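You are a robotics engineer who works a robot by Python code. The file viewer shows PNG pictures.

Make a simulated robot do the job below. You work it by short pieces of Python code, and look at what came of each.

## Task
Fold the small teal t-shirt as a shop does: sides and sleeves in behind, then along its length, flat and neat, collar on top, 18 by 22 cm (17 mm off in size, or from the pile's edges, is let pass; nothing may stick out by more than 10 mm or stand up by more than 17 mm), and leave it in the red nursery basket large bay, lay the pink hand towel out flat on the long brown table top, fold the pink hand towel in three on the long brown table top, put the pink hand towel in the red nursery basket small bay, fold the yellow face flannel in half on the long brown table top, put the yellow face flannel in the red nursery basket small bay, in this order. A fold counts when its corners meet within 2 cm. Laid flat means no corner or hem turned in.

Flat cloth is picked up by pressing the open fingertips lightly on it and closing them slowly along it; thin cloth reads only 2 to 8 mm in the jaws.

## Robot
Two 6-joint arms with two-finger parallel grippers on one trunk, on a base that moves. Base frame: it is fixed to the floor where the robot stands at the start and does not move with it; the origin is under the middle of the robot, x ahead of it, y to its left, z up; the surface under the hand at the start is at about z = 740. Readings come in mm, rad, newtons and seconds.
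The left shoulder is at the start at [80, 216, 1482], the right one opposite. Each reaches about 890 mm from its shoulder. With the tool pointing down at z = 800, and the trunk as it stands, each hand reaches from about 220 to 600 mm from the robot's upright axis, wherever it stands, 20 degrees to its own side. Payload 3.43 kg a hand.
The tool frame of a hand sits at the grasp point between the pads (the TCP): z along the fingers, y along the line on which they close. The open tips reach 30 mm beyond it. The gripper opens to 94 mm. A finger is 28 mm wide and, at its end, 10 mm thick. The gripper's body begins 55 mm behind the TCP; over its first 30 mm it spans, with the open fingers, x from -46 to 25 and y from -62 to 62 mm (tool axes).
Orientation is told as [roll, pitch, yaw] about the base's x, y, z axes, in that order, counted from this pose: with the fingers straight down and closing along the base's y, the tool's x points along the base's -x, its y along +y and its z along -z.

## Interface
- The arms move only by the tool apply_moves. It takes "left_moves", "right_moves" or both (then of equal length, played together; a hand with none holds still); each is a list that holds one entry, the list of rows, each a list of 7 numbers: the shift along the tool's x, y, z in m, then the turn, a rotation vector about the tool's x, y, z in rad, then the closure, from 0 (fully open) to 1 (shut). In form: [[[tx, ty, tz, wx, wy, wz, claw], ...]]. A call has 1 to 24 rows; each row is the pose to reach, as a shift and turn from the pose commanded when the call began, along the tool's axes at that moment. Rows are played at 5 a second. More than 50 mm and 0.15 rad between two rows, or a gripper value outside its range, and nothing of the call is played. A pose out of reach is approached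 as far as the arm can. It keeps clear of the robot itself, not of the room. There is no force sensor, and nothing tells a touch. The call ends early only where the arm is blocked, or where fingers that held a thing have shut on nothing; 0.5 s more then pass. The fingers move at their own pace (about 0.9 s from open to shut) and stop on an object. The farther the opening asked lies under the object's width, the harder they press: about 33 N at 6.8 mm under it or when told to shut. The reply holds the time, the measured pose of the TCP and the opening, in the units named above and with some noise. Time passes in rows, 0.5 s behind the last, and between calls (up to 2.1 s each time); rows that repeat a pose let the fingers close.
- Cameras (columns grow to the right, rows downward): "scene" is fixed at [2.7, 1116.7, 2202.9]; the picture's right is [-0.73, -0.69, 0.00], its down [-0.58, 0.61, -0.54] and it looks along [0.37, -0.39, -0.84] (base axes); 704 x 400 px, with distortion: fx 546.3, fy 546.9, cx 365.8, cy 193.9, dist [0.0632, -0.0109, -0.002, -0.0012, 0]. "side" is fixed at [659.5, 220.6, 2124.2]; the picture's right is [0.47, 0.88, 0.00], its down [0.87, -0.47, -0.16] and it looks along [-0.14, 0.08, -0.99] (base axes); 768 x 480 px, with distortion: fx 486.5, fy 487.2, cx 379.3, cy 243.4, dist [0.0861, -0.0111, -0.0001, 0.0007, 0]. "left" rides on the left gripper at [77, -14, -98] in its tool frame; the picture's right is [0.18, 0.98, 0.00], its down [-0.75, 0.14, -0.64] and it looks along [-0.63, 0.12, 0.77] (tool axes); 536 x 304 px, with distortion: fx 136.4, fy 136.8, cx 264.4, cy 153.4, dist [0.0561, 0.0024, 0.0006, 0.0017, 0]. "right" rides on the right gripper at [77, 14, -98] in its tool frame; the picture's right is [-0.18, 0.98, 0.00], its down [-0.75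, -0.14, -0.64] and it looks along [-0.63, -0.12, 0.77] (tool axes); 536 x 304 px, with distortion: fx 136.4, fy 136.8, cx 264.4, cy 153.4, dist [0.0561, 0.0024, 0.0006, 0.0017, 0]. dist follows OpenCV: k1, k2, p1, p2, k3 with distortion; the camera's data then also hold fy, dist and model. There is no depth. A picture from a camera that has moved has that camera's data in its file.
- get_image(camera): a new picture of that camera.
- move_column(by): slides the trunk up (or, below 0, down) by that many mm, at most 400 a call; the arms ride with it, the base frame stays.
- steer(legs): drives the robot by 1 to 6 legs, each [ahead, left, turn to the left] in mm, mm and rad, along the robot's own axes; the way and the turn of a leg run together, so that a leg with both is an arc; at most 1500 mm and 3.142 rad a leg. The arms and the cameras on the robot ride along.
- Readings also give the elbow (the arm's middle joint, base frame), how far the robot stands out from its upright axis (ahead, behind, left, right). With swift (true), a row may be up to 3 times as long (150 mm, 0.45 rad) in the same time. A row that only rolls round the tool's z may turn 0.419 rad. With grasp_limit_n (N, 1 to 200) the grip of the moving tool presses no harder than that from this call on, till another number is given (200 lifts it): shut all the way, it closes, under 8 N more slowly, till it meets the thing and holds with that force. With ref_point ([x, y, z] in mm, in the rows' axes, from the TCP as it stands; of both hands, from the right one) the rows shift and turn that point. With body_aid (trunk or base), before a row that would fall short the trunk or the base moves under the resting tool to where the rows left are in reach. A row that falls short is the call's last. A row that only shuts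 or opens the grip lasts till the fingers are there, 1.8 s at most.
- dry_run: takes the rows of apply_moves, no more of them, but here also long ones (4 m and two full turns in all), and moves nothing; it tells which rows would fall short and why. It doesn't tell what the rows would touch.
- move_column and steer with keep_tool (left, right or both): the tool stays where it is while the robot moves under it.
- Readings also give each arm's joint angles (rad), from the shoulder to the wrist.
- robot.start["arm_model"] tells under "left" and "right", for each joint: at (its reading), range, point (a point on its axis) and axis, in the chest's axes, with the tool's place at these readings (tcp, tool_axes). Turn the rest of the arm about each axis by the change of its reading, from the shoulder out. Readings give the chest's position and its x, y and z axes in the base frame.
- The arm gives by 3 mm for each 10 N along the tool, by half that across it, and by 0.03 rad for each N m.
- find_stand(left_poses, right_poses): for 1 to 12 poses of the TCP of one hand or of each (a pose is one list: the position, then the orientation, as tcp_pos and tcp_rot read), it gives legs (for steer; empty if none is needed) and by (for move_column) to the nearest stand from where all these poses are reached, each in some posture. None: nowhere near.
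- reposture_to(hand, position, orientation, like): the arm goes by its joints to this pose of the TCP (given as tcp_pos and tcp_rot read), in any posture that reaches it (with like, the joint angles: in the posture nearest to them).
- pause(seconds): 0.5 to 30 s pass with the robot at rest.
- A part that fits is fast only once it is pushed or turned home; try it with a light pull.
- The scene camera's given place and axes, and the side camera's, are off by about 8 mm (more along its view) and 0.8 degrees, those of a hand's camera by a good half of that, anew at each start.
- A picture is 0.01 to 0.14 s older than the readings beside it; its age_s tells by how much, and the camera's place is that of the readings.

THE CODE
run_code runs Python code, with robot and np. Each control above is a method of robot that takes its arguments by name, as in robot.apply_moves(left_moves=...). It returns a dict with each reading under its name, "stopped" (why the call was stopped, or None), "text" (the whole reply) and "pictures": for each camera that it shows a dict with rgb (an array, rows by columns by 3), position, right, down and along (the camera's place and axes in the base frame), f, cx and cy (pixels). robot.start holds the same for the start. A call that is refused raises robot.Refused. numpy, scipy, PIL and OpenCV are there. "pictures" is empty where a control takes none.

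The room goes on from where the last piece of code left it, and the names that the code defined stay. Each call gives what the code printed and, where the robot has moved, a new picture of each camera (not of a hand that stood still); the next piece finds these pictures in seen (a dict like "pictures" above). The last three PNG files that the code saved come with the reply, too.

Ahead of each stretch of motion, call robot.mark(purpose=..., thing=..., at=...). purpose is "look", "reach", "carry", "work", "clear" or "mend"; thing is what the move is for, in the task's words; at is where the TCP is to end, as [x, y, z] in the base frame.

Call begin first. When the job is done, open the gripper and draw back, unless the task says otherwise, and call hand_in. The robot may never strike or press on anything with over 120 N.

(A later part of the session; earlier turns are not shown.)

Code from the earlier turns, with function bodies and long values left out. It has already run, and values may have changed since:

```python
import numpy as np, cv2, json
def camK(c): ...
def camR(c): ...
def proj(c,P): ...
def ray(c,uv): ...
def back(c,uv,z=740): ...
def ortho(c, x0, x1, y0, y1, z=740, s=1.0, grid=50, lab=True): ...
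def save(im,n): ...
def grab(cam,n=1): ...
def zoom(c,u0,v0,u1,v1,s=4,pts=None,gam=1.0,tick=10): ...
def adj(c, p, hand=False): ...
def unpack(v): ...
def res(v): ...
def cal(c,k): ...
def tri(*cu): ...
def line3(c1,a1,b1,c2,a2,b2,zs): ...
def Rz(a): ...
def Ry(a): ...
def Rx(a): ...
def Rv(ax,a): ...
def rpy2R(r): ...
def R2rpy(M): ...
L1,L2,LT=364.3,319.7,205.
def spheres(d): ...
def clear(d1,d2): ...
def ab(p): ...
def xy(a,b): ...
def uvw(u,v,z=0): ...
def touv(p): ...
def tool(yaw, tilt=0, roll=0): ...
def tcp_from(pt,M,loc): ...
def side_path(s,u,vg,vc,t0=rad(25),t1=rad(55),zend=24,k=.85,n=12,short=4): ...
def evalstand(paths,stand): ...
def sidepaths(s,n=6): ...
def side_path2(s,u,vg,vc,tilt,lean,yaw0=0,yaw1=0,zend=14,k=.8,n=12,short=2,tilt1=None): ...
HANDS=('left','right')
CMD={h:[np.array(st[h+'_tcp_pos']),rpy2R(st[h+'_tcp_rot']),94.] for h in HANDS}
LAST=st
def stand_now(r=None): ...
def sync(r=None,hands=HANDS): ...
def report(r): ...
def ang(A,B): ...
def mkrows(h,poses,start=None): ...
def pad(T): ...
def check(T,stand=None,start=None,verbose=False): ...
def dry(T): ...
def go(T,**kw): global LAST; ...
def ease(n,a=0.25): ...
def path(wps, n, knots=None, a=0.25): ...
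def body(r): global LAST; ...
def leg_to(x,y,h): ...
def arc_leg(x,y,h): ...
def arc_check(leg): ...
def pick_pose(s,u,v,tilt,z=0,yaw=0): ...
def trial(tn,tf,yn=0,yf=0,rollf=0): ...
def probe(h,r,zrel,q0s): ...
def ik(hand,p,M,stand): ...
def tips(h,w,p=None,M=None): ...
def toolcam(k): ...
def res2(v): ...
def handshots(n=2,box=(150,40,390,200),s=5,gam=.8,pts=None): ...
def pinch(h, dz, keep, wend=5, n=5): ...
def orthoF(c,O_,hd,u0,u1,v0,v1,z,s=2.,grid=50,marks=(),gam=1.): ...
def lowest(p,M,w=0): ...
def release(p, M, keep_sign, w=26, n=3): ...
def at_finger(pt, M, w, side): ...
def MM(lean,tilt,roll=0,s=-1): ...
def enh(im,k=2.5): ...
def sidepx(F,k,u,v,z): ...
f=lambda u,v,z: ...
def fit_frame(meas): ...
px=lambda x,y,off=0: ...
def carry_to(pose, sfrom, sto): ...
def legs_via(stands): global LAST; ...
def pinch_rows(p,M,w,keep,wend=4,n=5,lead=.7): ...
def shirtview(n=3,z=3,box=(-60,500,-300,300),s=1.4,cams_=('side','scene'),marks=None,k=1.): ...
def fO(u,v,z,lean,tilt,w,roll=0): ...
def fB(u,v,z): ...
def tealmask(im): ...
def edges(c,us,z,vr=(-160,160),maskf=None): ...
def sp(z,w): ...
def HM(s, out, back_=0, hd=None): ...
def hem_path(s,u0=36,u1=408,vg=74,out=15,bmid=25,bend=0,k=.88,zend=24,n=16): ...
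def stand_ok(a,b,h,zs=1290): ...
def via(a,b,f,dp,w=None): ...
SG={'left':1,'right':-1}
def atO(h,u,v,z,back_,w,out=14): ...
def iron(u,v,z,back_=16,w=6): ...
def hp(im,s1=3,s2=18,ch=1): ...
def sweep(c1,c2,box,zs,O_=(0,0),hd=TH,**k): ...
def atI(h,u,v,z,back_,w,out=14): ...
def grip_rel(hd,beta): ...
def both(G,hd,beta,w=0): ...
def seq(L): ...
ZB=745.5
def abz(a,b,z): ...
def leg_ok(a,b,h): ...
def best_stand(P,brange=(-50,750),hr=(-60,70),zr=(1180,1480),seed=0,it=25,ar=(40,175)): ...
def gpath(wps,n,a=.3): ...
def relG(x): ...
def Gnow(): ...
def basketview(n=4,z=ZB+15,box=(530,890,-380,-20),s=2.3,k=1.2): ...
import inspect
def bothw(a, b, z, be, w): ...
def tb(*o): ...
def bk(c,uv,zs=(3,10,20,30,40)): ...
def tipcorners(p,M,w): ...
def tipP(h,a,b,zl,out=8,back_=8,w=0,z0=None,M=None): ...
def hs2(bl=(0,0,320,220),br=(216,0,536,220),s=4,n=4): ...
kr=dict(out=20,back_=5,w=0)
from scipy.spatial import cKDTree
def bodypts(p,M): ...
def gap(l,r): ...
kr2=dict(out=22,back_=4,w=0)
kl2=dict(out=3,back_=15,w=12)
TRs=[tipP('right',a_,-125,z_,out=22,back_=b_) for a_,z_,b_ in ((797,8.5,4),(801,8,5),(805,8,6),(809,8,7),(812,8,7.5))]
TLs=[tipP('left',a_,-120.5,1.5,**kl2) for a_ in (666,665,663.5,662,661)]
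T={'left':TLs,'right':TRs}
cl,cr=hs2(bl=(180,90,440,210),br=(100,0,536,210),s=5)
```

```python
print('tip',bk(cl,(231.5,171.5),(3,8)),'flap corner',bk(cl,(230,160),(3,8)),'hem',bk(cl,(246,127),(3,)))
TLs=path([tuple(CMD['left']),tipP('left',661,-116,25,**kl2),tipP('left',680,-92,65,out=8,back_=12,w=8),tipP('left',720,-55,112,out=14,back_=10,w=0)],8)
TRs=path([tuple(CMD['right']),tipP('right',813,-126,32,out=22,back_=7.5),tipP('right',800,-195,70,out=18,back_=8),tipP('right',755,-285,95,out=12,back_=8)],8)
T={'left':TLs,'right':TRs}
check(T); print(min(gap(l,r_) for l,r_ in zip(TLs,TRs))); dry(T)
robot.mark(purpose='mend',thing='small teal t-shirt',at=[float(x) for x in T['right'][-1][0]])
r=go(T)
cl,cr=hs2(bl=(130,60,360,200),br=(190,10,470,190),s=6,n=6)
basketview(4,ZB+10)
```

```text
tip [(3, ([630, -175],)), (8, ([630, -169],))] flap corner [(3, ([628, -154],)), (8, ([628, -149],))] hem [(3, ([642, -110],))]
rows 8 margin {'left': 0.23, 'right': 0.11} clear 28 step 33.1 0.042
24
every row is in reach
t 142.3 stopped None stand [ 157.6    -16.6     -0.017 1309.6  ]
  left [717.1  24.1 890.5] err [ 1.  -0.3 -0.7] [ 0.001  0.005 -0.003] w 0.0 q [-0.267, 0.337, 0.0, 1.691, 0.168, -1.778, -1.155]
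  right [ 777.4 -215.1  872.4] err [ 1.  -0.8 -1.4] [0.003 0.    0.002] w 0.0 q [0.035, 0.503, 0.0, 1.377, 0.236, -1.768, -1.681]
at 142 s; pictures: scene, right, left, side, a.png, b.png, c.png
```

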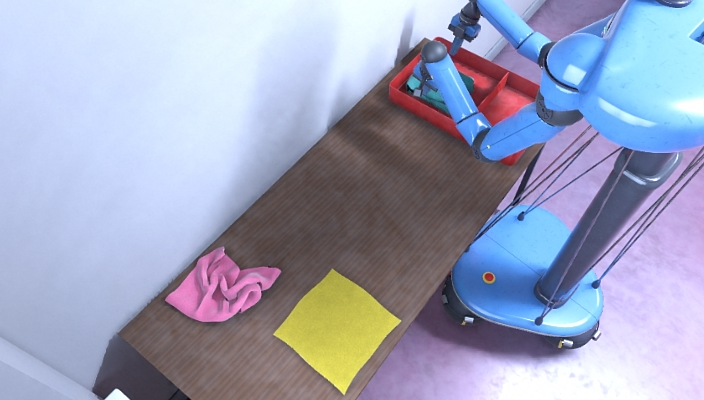

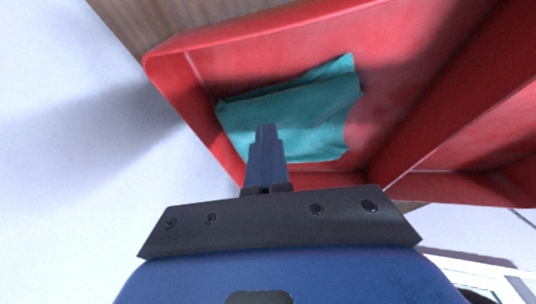

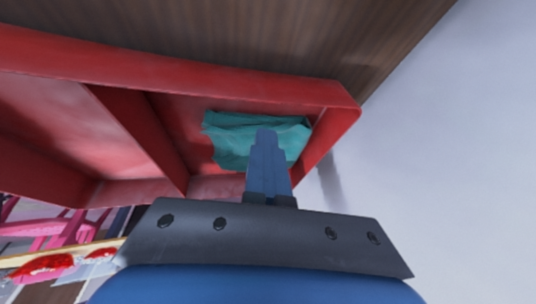

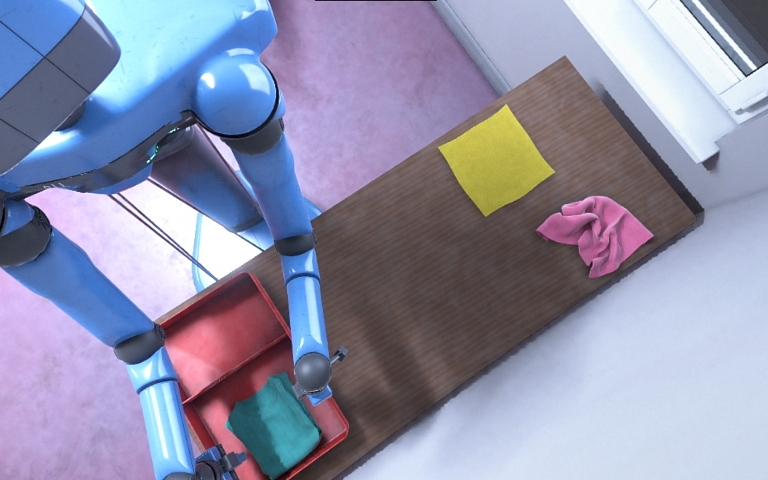

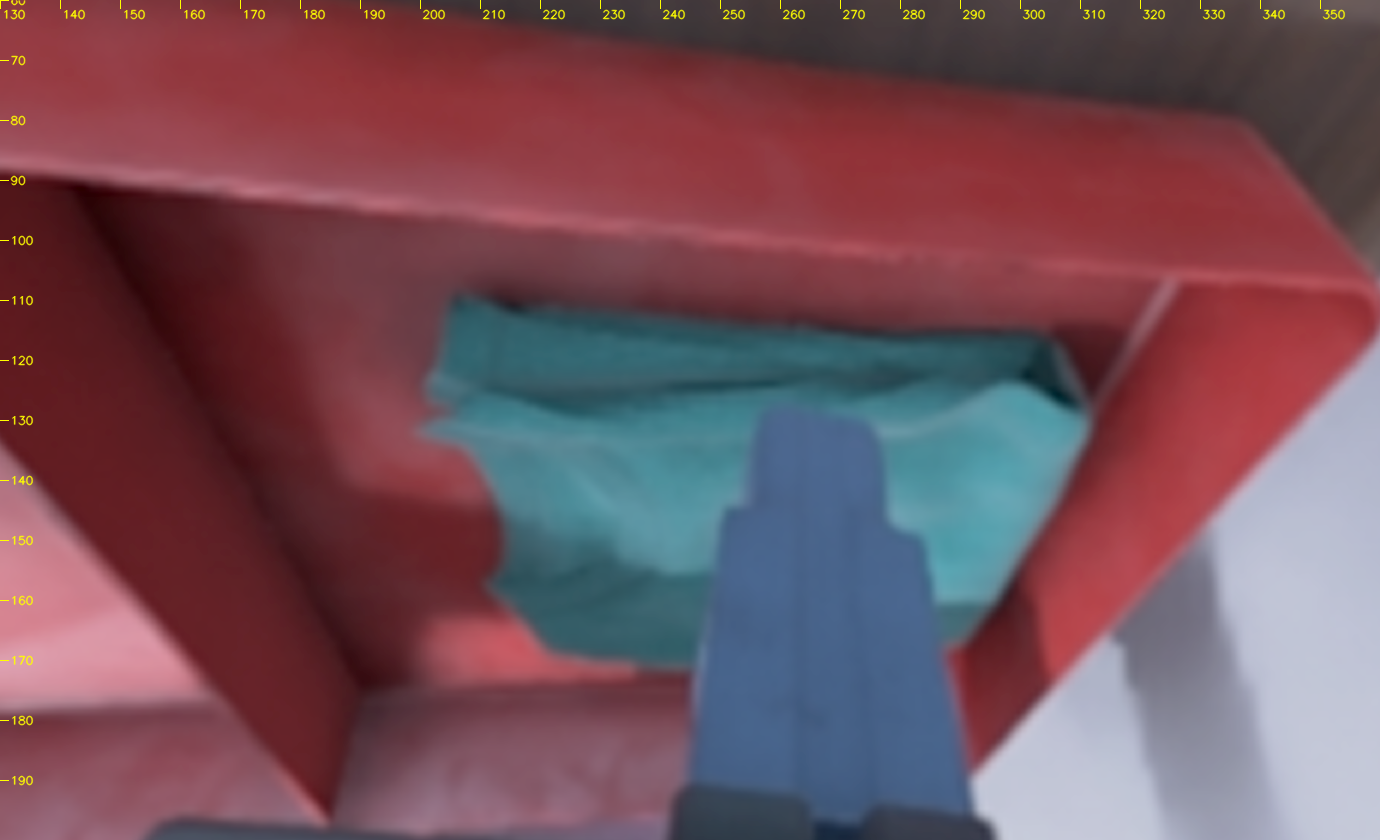

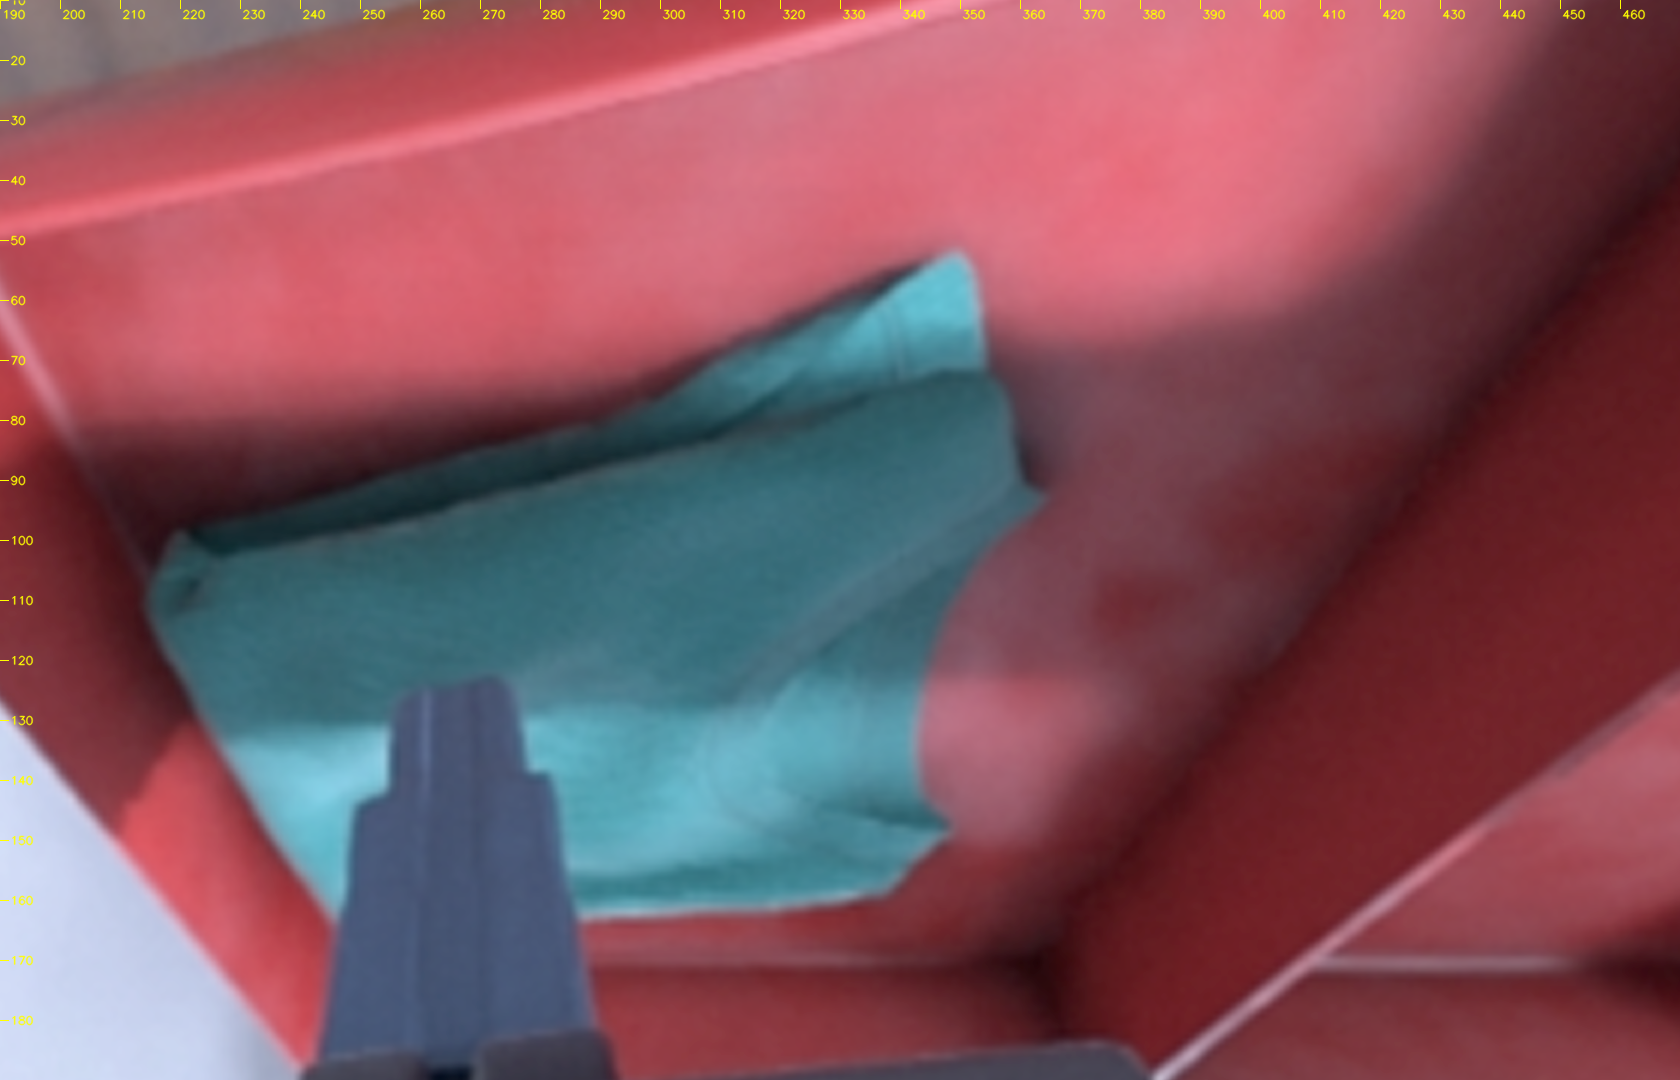

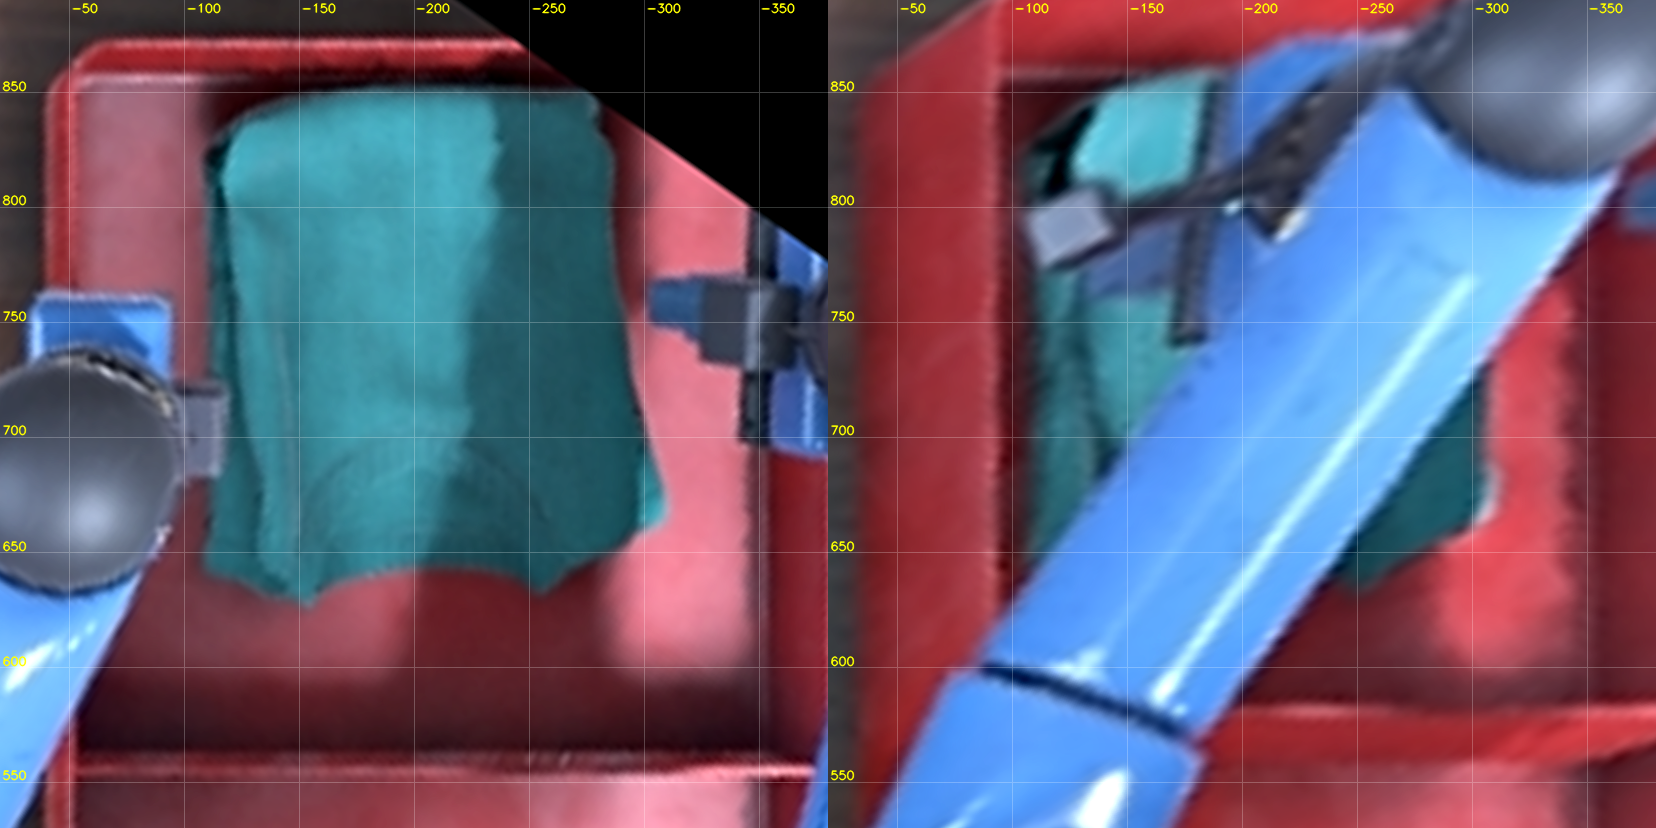

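```python
cs=cal(grab('side',8),'side')
save(zoom(cs,220,360,330,480,10,gam=0.8),'c.png')
for uv in [(349,52),(352,58),(354,70),(335,57),(315,66),(290,81),(250,91),(220,99)]: print('r',uv,bk(cr,uv,(0,5,10,15)))
for uv in [(355,73),(330,77),(300,85),(260,95),(230,102)]: print('rtop',uv,bk(cr,uv,(10,15,20,25)))
for uv in [(337,158.5),(320,161),(290,163)]: print('lsil',uv,bk(cr,uv,(20,25,30,35)))
for uv in [(222,168),(240,171),(290,168)]: print('rsil',uv,bk(cl,uv,(15,20,25,30,35)))
S=stand_now()
for dz in (0,-60,-120):
  for lo,lb in ((15,8),(25,8),(35,8),(25,2),(35,2)):
    l=tipP('left',805,-268,8,out=lo,back_=lb); r_=tipP('right',675,-295,2,out=4,back_=12,w=12)
    print(dz,lo,lb,gap(l,r_),end=' '); check({'left':[l],'right':[r_]},stand=(S[0],S[1],S[2],S[3]+dz))
print('cross')
for lo,lb,ro in ((10,15,15),(20,15,15),(20,15,22),(30,12,20)):
    l=tipP('left',672,-300,2,out=lo,back_=lb); r_=tipP('right',805,-268,8,out=ro,back_=3)
    print(lo,lb,ro,gap(l,r_),end=' '); check({'left':[l],'right':[r_]})
```

```text
r (349, 52) [(0, ([666, -312],)), (5, ([667, -313],)), (10, ([669, -315],)), (15, ([670, -317],))]
r (352, 58) [(0, ([661, -305],)), (5, ([662, -307],)), (10, ([664, -309],)), (15, ([666, -311],))]
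r (354, 70) [(0, ([654, -291],)), (5, ([656, -293],)), (10, ([658, -296],)), (15, ([660, -298],))]
r (335, 57) [(0, ([679, -309],)), (5, ([681, -311],)), (10, ([682, -313],)), (15, ([683, -315],))]
r (315, 66) [(0, ([701, -304],)), (5, ([701, -306],)), (10, ([702, -308],)), (15, ([703, -310],))]
r (290, 81) [(0, ([732, -290],)), (5, ([732, -293],)), (10, ([732, -295],)), (15, ([732, -298],))]
r (250, 91) [(0, ([792, -284],)), (5, ([790, -287],)), (10, ([789, -289],)), (15, ([787, -292],))]
r (220, 99) [(0, ([846, -277],)), (5, ([843, -280],)), (10, ([840, -283],)), (15, ([837, -285],))]
rtop (355, 73) [(10, ([656, -292],)), (15, ([658, -295],)), (20, ([660, -297],)), (25, ([662, -300],))]
rtop (330, 77) [(10, ([683, -292],)), (15, ([684, -295],)), (20, ([685, -297],)), (25, ([687, -300],))]
rtop (300, 85) [(10, ([719, -288],)), (15, ([719, -291],)), (20, ([719, -293],)), (25, ([719, -296],))]
rtop (260, 95) [(10, ([776, -282],)), (15, ([774, -284],)), (20, ([773, -287],)), (25, ([772, -290],))]
rtop (230, 102) [(10, ([826, -276],)), (15, ([823, -279],)), (20, ([821, -282],)), (25, ([818, -285],))]
lsil (337, 158.5) [(20, ([642, -127],)), (25, ([644, -134],)), (30, ([647, -142],)), (35, ([649, -149],))]
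lsil (320, 161) [(20, ([673, -119],)), (25, ([675, -126],)), (30, ([677, -134],)), (35, ([678, -141],))]
lsil (290, 163) [(20, ([738, -112],)), (25, ([738, -120],)), (30, ([738, -127],)), (35, ([737, -135],))]
rsil (222, 168) [(15, ([658, -289],)), (20, ([659, -281],)), (25, ([660, -272],)), (30, ([661, -263],)), (35, ([661, -254],))]
rsil (240, 171) [(15, ([707, -309],)), (20, ([706, -300],)), (25, ([706, -290],)), (30, ([705, -281],)), (35, ([705, -272],))]
rsil (290, 168) [(15, ([858, -297],)), (20, ([854, -288],)), (25, ([849, -280],)), (30, ([845, -271],)), (35, ([841, -262],))]
0 15 8 12 rows 1 margin {'left': -0.28, 'right': 0.45} clear 5 step 251.8 0.156
0 25 8 13 rows 1 margin {'left': -0.19, 'right': 0.45} clear 17 step 247.5 0.195
0 35 8 13 rows 1 margin {'left': -0.16, 'right': 0.45} clear 30 step 244.1 0.368
0 25 2 22 rows 1 margin {'left': -0.3, 'right': 0.45} clear 25 step 248.8 0.237
0 35 2 23 rows 1 margin {'left': -0.25, 'right': 0.45} clear 36 step 245.3 0.392
-60 15 8 12 rows 1 margin {'left': -0.11, 'right': 0.27} clear 5 step 251.8 0.156
-60 25 8 13 rows 1 margin {'left': -0.01, 'right': 0.27} clear 17 step 247.5 0.195
-60 35 8 13 rows 1 margin {'left': 0.03, 'right': 0.27} clear 30 step 244.1 0.368
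-60 25 2 22 rows 1 margin {'left': -0.12, 'right': 0.27} clear 25 step 248.8 0.237
-60 35 2 23 rows 1 margin {'left': -0.07, 'right': 0.27} clear 36 step 245.3 0.392
-120 15 8 12 rows 1 margin {'left': 0.03, 'right': 0.1} clear 5 step 251.8 0.156
-120 25 8 13 rows 1 margin {'left': 0.14, 'right': 0.1} clear 17 step 247.5 0.195
-120 35 8 13 rows 1 margin {'left': 0.2, 'right': 0.1} clear 30 step 244.1 0.368
-120 25 2 22 rows 1 margin {'left': 0.02, 'right': 0.1} clear 25 step 248.8 0.237
-120 35 2 23 rows 1 margin {'left': 0.09, 'right': 0.1} clear 36 step 245.3 0.392
cross
10 15 15 27 rows 1 margin {'left': 0.18, 'right': 0.02} clear -14 step 275.2 0.112
20 15 15 26 rows 1 margin {'left': 0.27, 'right': 0.02} clear 11 step 270.2 0.136
20 15 22 27 rows 1 margin {'left': 0.27, 'right': -0.03} clear 14 step 270.2 0.195
30 12 20 22 rows 1 margin {'left': 0.34, 'right': -0.01} clear 13 step 265.7 0.281
at 142 s; pictures: c.png
```

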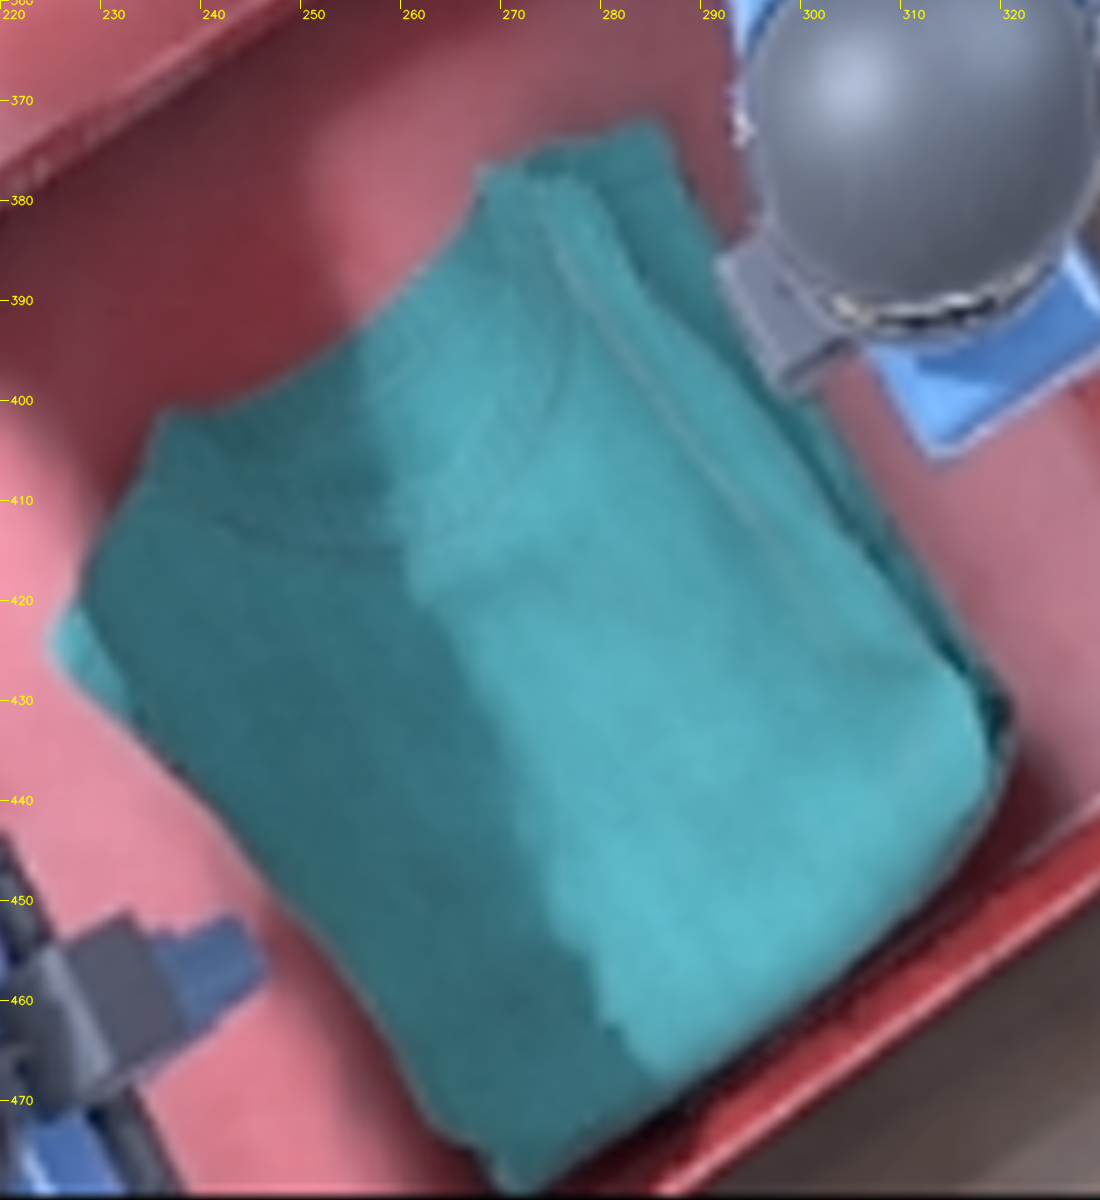

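```python
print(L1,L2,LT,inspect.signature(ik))
for h in HANDS:
    print(h,{k:(np.round(v,1).tolist() if not isinstance(v,dict) else '..') for k,v in (LAST[h].items() if isinstance(LAST.get(h),dict) else []) if 'elbow' in k})
print([k for k in LAST.keys()])
```

```text
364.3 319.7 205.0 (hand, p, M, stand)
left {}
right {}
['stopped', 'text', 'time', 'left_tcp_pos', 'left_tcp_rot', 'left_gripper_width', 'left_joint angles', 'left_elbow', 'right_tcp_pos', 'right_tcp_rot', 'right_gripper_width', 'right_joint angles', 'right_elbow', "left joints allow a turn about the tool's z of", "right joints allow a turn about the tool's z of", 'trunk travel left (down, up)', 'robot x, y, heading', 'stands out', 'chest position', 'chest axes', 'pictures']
at 142 s; pictures: none, as the robot has not moved
```

```python
for h in HANDS: print(h,np.round(ab(LAST[h+'_elbow'])),LAST[h+'_elbow'][2],LAST[h+'_joint angles'], 1309.6-L1*np.cos(LAST[h+'_joint angles'][1]))
def elbow(h,pose,stand):
    q=ik(h,pose[0],pose[1],stand)[0]
    x,y,hd,zs=stand; s=SG[h]
    sh=np.array([x+80*np.cos(hd)-s*216*np.sin(hd),y+80*np.sin(hd)+s*216*np.cos(hd),zs])
    d=hd+q[0]
    e=sh+L1*np.array([np.sin(q[1])*np.cos(d),np.sin(q[1])*np.sin(d),-np.cos(q[1])])
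    return np.round(ab(e)).tolist(),round(e[2])
S=stand_now()
for h in HANDS: print(h,elbow(h,CMD[h],S))
S5=(S[0],S[1],S[2],S[3]-100)
for h,po in (('right',CMD['right']),('left',CMD['left']),('right',tipP('right',660,-295,2,out=4,back_=16,w=12)),('right',tipP('right',680,-318,30,out=4,back_=16,w=12)),('left',tipP('left',680,-150,30,out=5,back_=8)),('left',tipP('left',805,-268,8,out=32,back_=6))):
    print(h,elbow(h,po,S5),end=' '); check({h:[po]},stand=S5)
print(LAST['trunk travel left (down, up)'])
```

```text
left [403. 114.] 980.0 [-0.267, 0.337, 0.0, 1.691, 0.168, -1.778, -1.155] 965.7915533554262
right [ 413. -288.] 1010.0 [0.035, 0.503, 0.0, 1.377, 0.236, -1.768, -1.681] 990.4220747524255
left ([370.0, 128.0], 965)
right ([384.0, -271.0], 990)
right ([413.0, -274.0], 908) rows 1 margin {'left': -0.04, 'right': -0.02} clear 156 step 0 0
left ([410.0, 112.0], 883) rows 1 margin {'left': -0.04, 'right': -0.02} clear 156 step 0 0
right ([267.0, -262.0], 850) rows 1 margin {'left': -0.04, 'right': 0.2} clear 170 step 135.5 0.197
right ([300.0, -260.0], 857) rows 1 margin {'left': -0.04, 'right': 0.14} clear 183 step 105.9 0.197
left ([385.0, 75.0], 882) rows 1 margin {'left': 0.13, 'right': -0.02} clear 60 step 135.8 0.161
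left ([492.0, 33.0], 966) rows 1 margin {'left': 0.1, 'right': -0.02} clear 9 step 245.4 0.322
[-641.0, 199.0]
at 142 s; pictures: none, as the robot has not moved
```

```python
klo=dict(out=6,back_=2,w=38); kri=dict(out=2,back_=8,w=14)
T={'left':path([tuple(CMD['left']),tipP('left',694,-160,120,**klo)],5),'right':path([tuple(CMD['right']),tipP('right',681,-317,108,**kri)],5)}
check(T); dry(T)
```

```text
rows 5 margin {'left': 0.14, 'right': 0.09} clear 37 step 25.9 0.046
every row is in reach
at 142 s; pictures: scene, side
```

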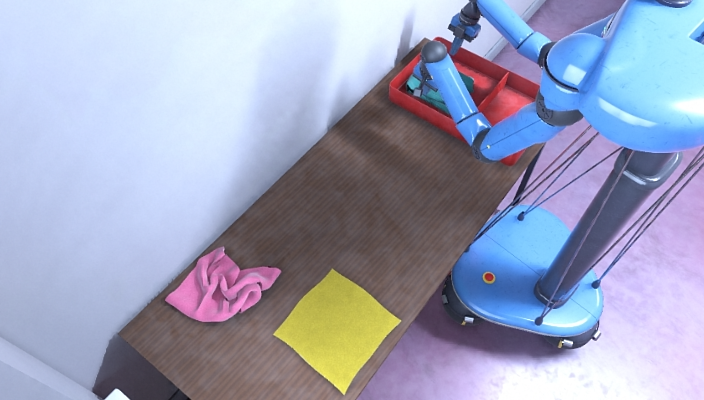

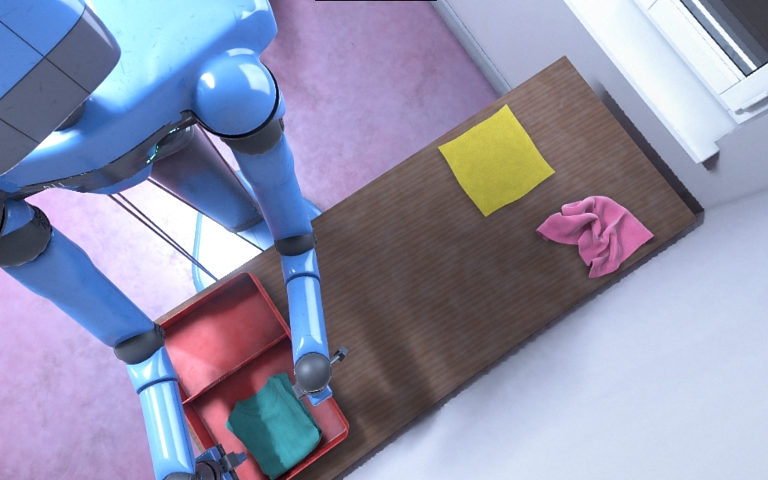

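```python
robot.mark(purpose='mend',thing='small teal t-shirt',at=[float(x) for x in tipP('right',681,-317,28,**kri)[0]])
r=go(T)
body(robot.move_column(by=-80))
TLs=[tipP('left',694,b_,z_,**klo) for b_,z_ in ((-160,28),(-158,20),(-153,16),(-147,14),(-141,13),(-136,13),(-134,13))]
TRs=[tipP('right',681,b_,z_,**kri) for b_,z_ in ((-319,16),(-318,8),(-314,5),(-308,4.5),(-302,4.5),(-296,4.5),(-292,4.5))]
T={'left':TLs,'right':TRs}
check(T)
r=go(T)
cl,cr=hs2(bl=(150,60,440,210),br=(120,60,380,210),s=5,n=6)
basketview(4,ZB+10)
```

```text
t 143.9 stopped None stand [ 157.7    -16.5     -0.017 1309.6  ]
  left [706.8 -86.8 897.2] err [ 1.6 -0.4 -0.6] [ 0.002 -0.002 -0.003] w 38.2 q [-0.508, 0.541, 0.0, 1.408, 0.066, -1.861, -0.929]
  right [ 706.5 -249.2  884.5] err [ 1.1 -0.8 -1.5] [ 0.003 -0.001  0.003] w 14.1 q [0.042, 0.311, 0.0, 1.733, 0.063, -1.909, -1.71]
t 145.4 stopped None stand [ 157.3    -16.8     -0.017 1229.5  ]
  left [706.4 -87.  817.6] err [0. 0. 0.] [0. 0. 0.] w 38.2 q [-0.508, 0.541, 0.0, 1.41, 0.066, -1.861, -0.929]
  right [ 707.  -249.5  805. ] err [0. 0. 0.] [0. 0. 0.] w 14.1 q [0.042, 0.312, 0.0, 1.731, 0.063, -1.909, -1.71]
[158.2, -15.7, -0.015] [-561.0, 279.0]
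rows 7 margin {'left': 0.18, 'right': 0.13} clear 38 step 11.9 0.004
t 147.3 stopped None stand [ 157.5    -16.9     -0.017 1229.5  ]
  left [702.6 -60.6 790.5] err [-0.  -0.1 -0.3] [0.002 0.    0.006] w 38.2 q [-0.466, 0.476, 0.0, 1.431, 0.07, -1.82, -0.962]
  right [ 702.2 -222.9  782.5] err [-0.7  0.6 -0. ] [-0.002  0.006 -0.002] w 14.1 q [-0.019, 0.281, 0.0, 1.703, 0.049, -1.855, -1.651]
at 147 s; pictures: scene, right, left, side, a.png, b.png, c.png
```

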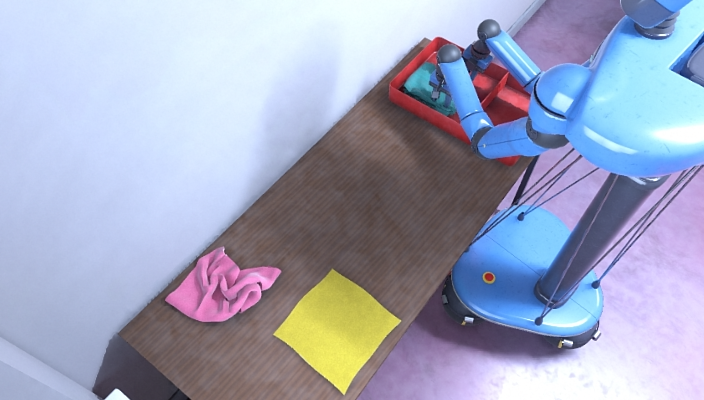

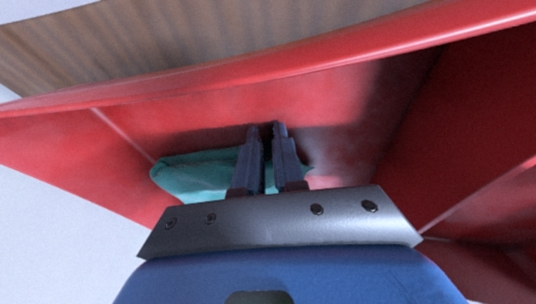

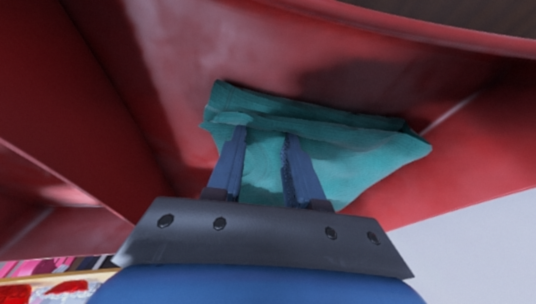

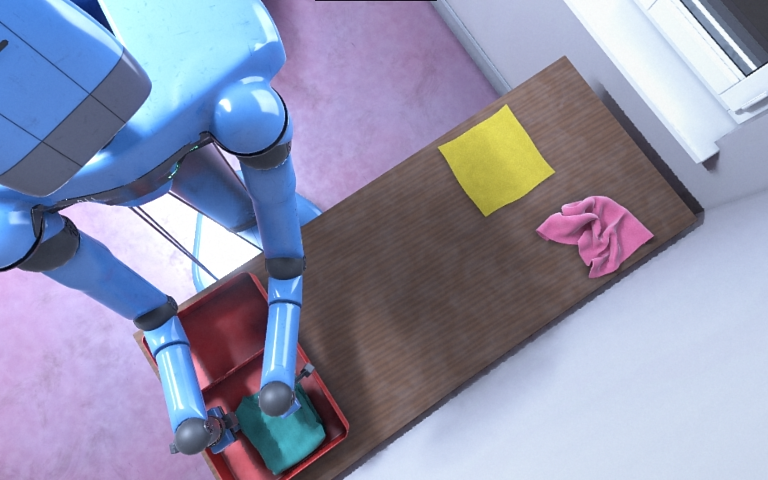

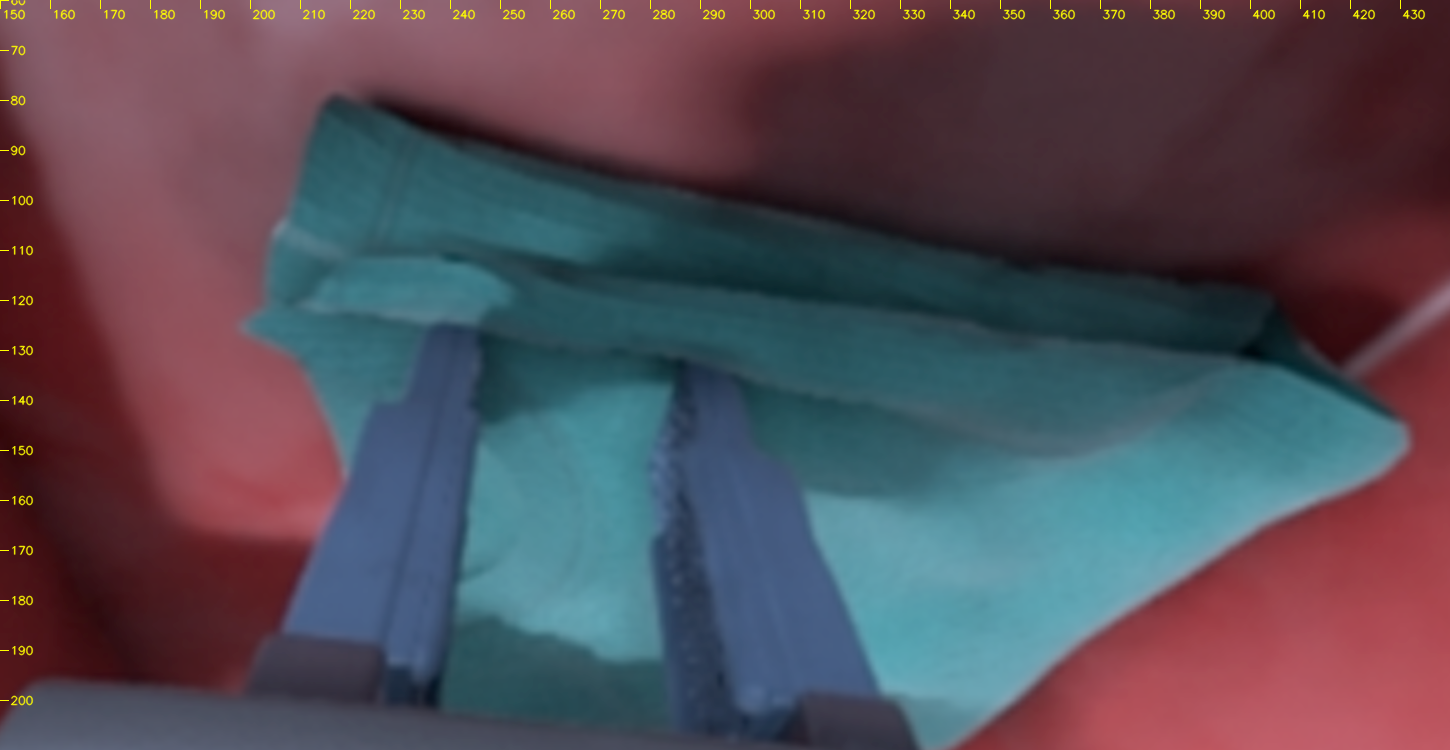

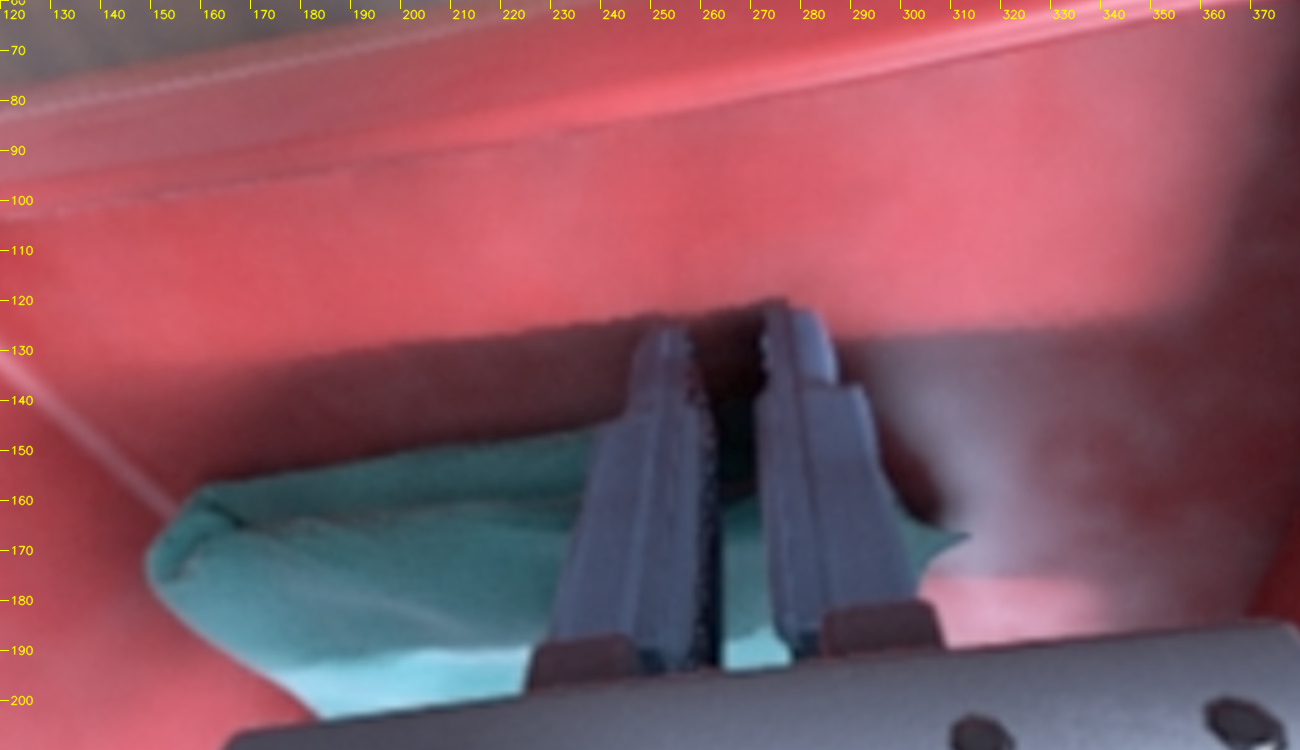

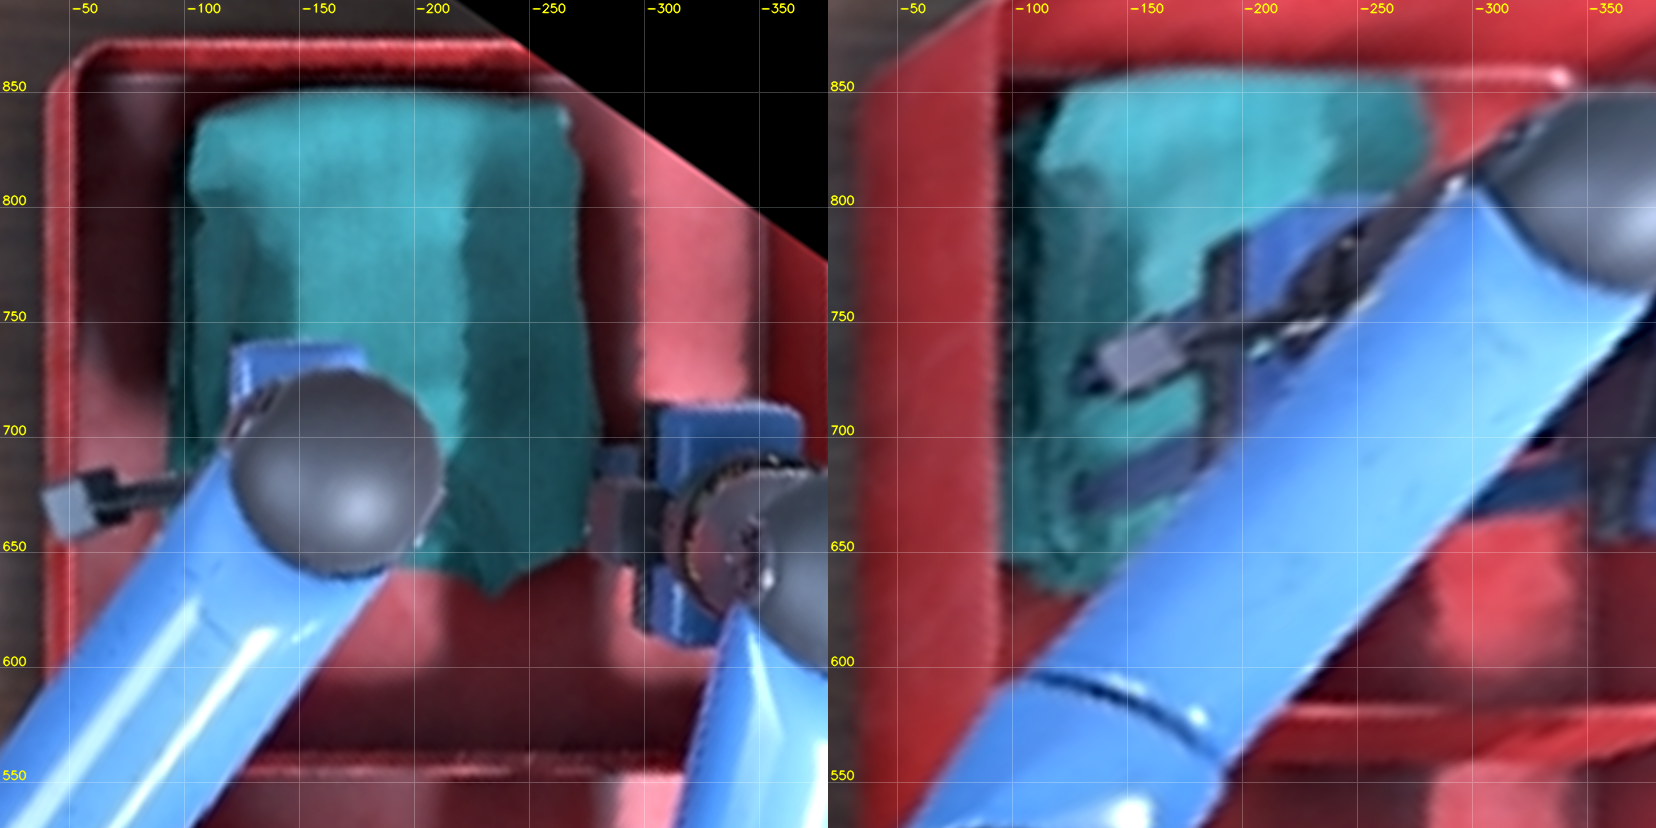

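```python
for uv in [(217,79),(240,88),(270,95),(310,104),(360,113),(403,117)]: print('Lb',uv,bk(cl,uv,(0,3,6)))
for uv in [(206,105),(203,120),(199,125)]: print('Lh',uv,bk(cl,uv,(3,10,15,20)))
for uv in [(214,113),(235,111),(270,115),(310,119),(350,125),(395,130),(430,146)]: print('Lt',uv,bk(cl,uv,(10,15,20,25,30)))
for uv in [(238,145.5),(220,148),(200,151),(180,154),(161,157),(262,141)]: print('Rb',uv,bk(cr,uv,(0,3,6)))
for uv in [(232,160),(200,162),(168,165),(150,172)]: print('Rt',uv,bk(cr,uv,(10,15,20,25)))
save(zoom(cr,215,110,325,190,13,gam=0.55),'b.png')
cc=cal(grab('scene',8),'scene'); save(zoom(cc,395,45,485,125,12,gam=0.7),'a.png')
```

```text
Lb (217, 79) [(0, ([646, -90],)), (3, ([647, -89],)), (6, ([647, -88],))]
Lb (240, 88) [(0, ([665, -94],)), (3, ([665, -93],)), (6, ([665, -91],))]
Lb (270, 95) [(0, ([692, -95],)), (3, ([692, -94],)), (6, ([691, -92],))]
Lb (310, 104) [(0, ([731, -96],)), (3, ([730, -95],)), (6, ([729, -94],))]
Lb (360, 113) [(0, ([784, -97],)), (3, ([781, -96],)), (6, ([779, -95],))]
Lb (403, 117) [(0, ([828, -95],)), (3, ([824, -94],)), (6, ([821, -92],))]
Lh (206, 105) [(3, ([635, -114],)), (10, ([638, -110],)), (15, ([639, -107],)), (20, ([641, -104],))]
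Lh (203, 120) [(3, ([631, -131],)), (10, ([633, -126],)), (15, ([635, -122],)), (20, ([637, -119],))]
Lh (199, 125) [(3, ([626, -137],)), (10, ([629, -132],)), (15, ([631, -128],)), (20, ([633, -125],))]
Lt (214, 113) [(10, ([644, -116],)), (15, ([645, -113],)), (20, ([646, -110],)), (25, ([648, -107],)), (30, ([649, -104],))]
Lt (235, 111) [(10, ([662, -111],)), (15, ([663, -108],)), (20, ([664, -105],)), (25, ([664, -102],)), (30, ([665, -99],))]
Lt (270, 115) [(10, ([695, -109],)), (15, ([694, -106],)), (20, ([693, -103],)), (25, ([692, -100],)), (30, ([691, -98],))]
Lt (310, 119) [(10, ([733, -106],)), (15, ([731, -104],)), (20, ([728, -101],)), (25, ([726, -98],)), (30, ([723, -96],))]
Lt (350, 125) [(10, ([775, -106],)), (15, ([770, -103],)), (20, ([766, -101],)), (25, ([762, -98],)), (30, ([757, -95],))]
Lt (395, 130) [(10, ([822, -104],)), (15, ([815, -102],)), (20, ([809, -99],)), (25, ([802, -97],)), (30, ([796, -94],))]
Lt (430, 146) [(10, ([875, -117],)), (15, ([866, -114],)), (20, ([857, -111],)), (25, ([849, -108],)), (30, ([840, -105],))]
Rb (238, 145.5) [(0, ([721, -275],)), (3, ([719, -277],)), (6, ([718, -280],))]
Rb (220, 148) [(0, ([747, -273],)), (3, ([744, -275],)), (6, ([742, -278],))]
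Rb (200, 151) [(0, ([778, -270],)), (3, ([775, -272],)), (6, ([771, -275],))]
Rb (180, 154) [(0, ([811, -267],)), (3, ([807, -269],)), (6, ([803, -272],))]
Rb (161, 157) [(0, ([846, -263],)), (3, ([841, -266],)), (6, ([836, -268],))]
Rb (262, 141) [(0, ([689, -279],)), (3, ([688, -281],)), (6, ([688, -284],))]
Rt (232, 160) [(10, ([731, -260],)), (15, ([728, -265],)), (20, ([724, -270],)), (25, ([721, -275],))]
Rt (200, 162) [(10, ([778, -259],)), (15, ([773, -264],)), (20, ([767, -269],)), (25, ([762, -274],))]
Rt (168, 165) [(10, ([831, -256],)), (15, ([824, -261],)), (20, ([816, -266],)), (25, ([808, -271],))]
Rt (150, 172) [(10, ([874, -242],)), (15, ([865, -248],)), (20, ([855, -254],)), (25, ([845, -260],))]
at 147 s; pictures: b.png, a.png
```

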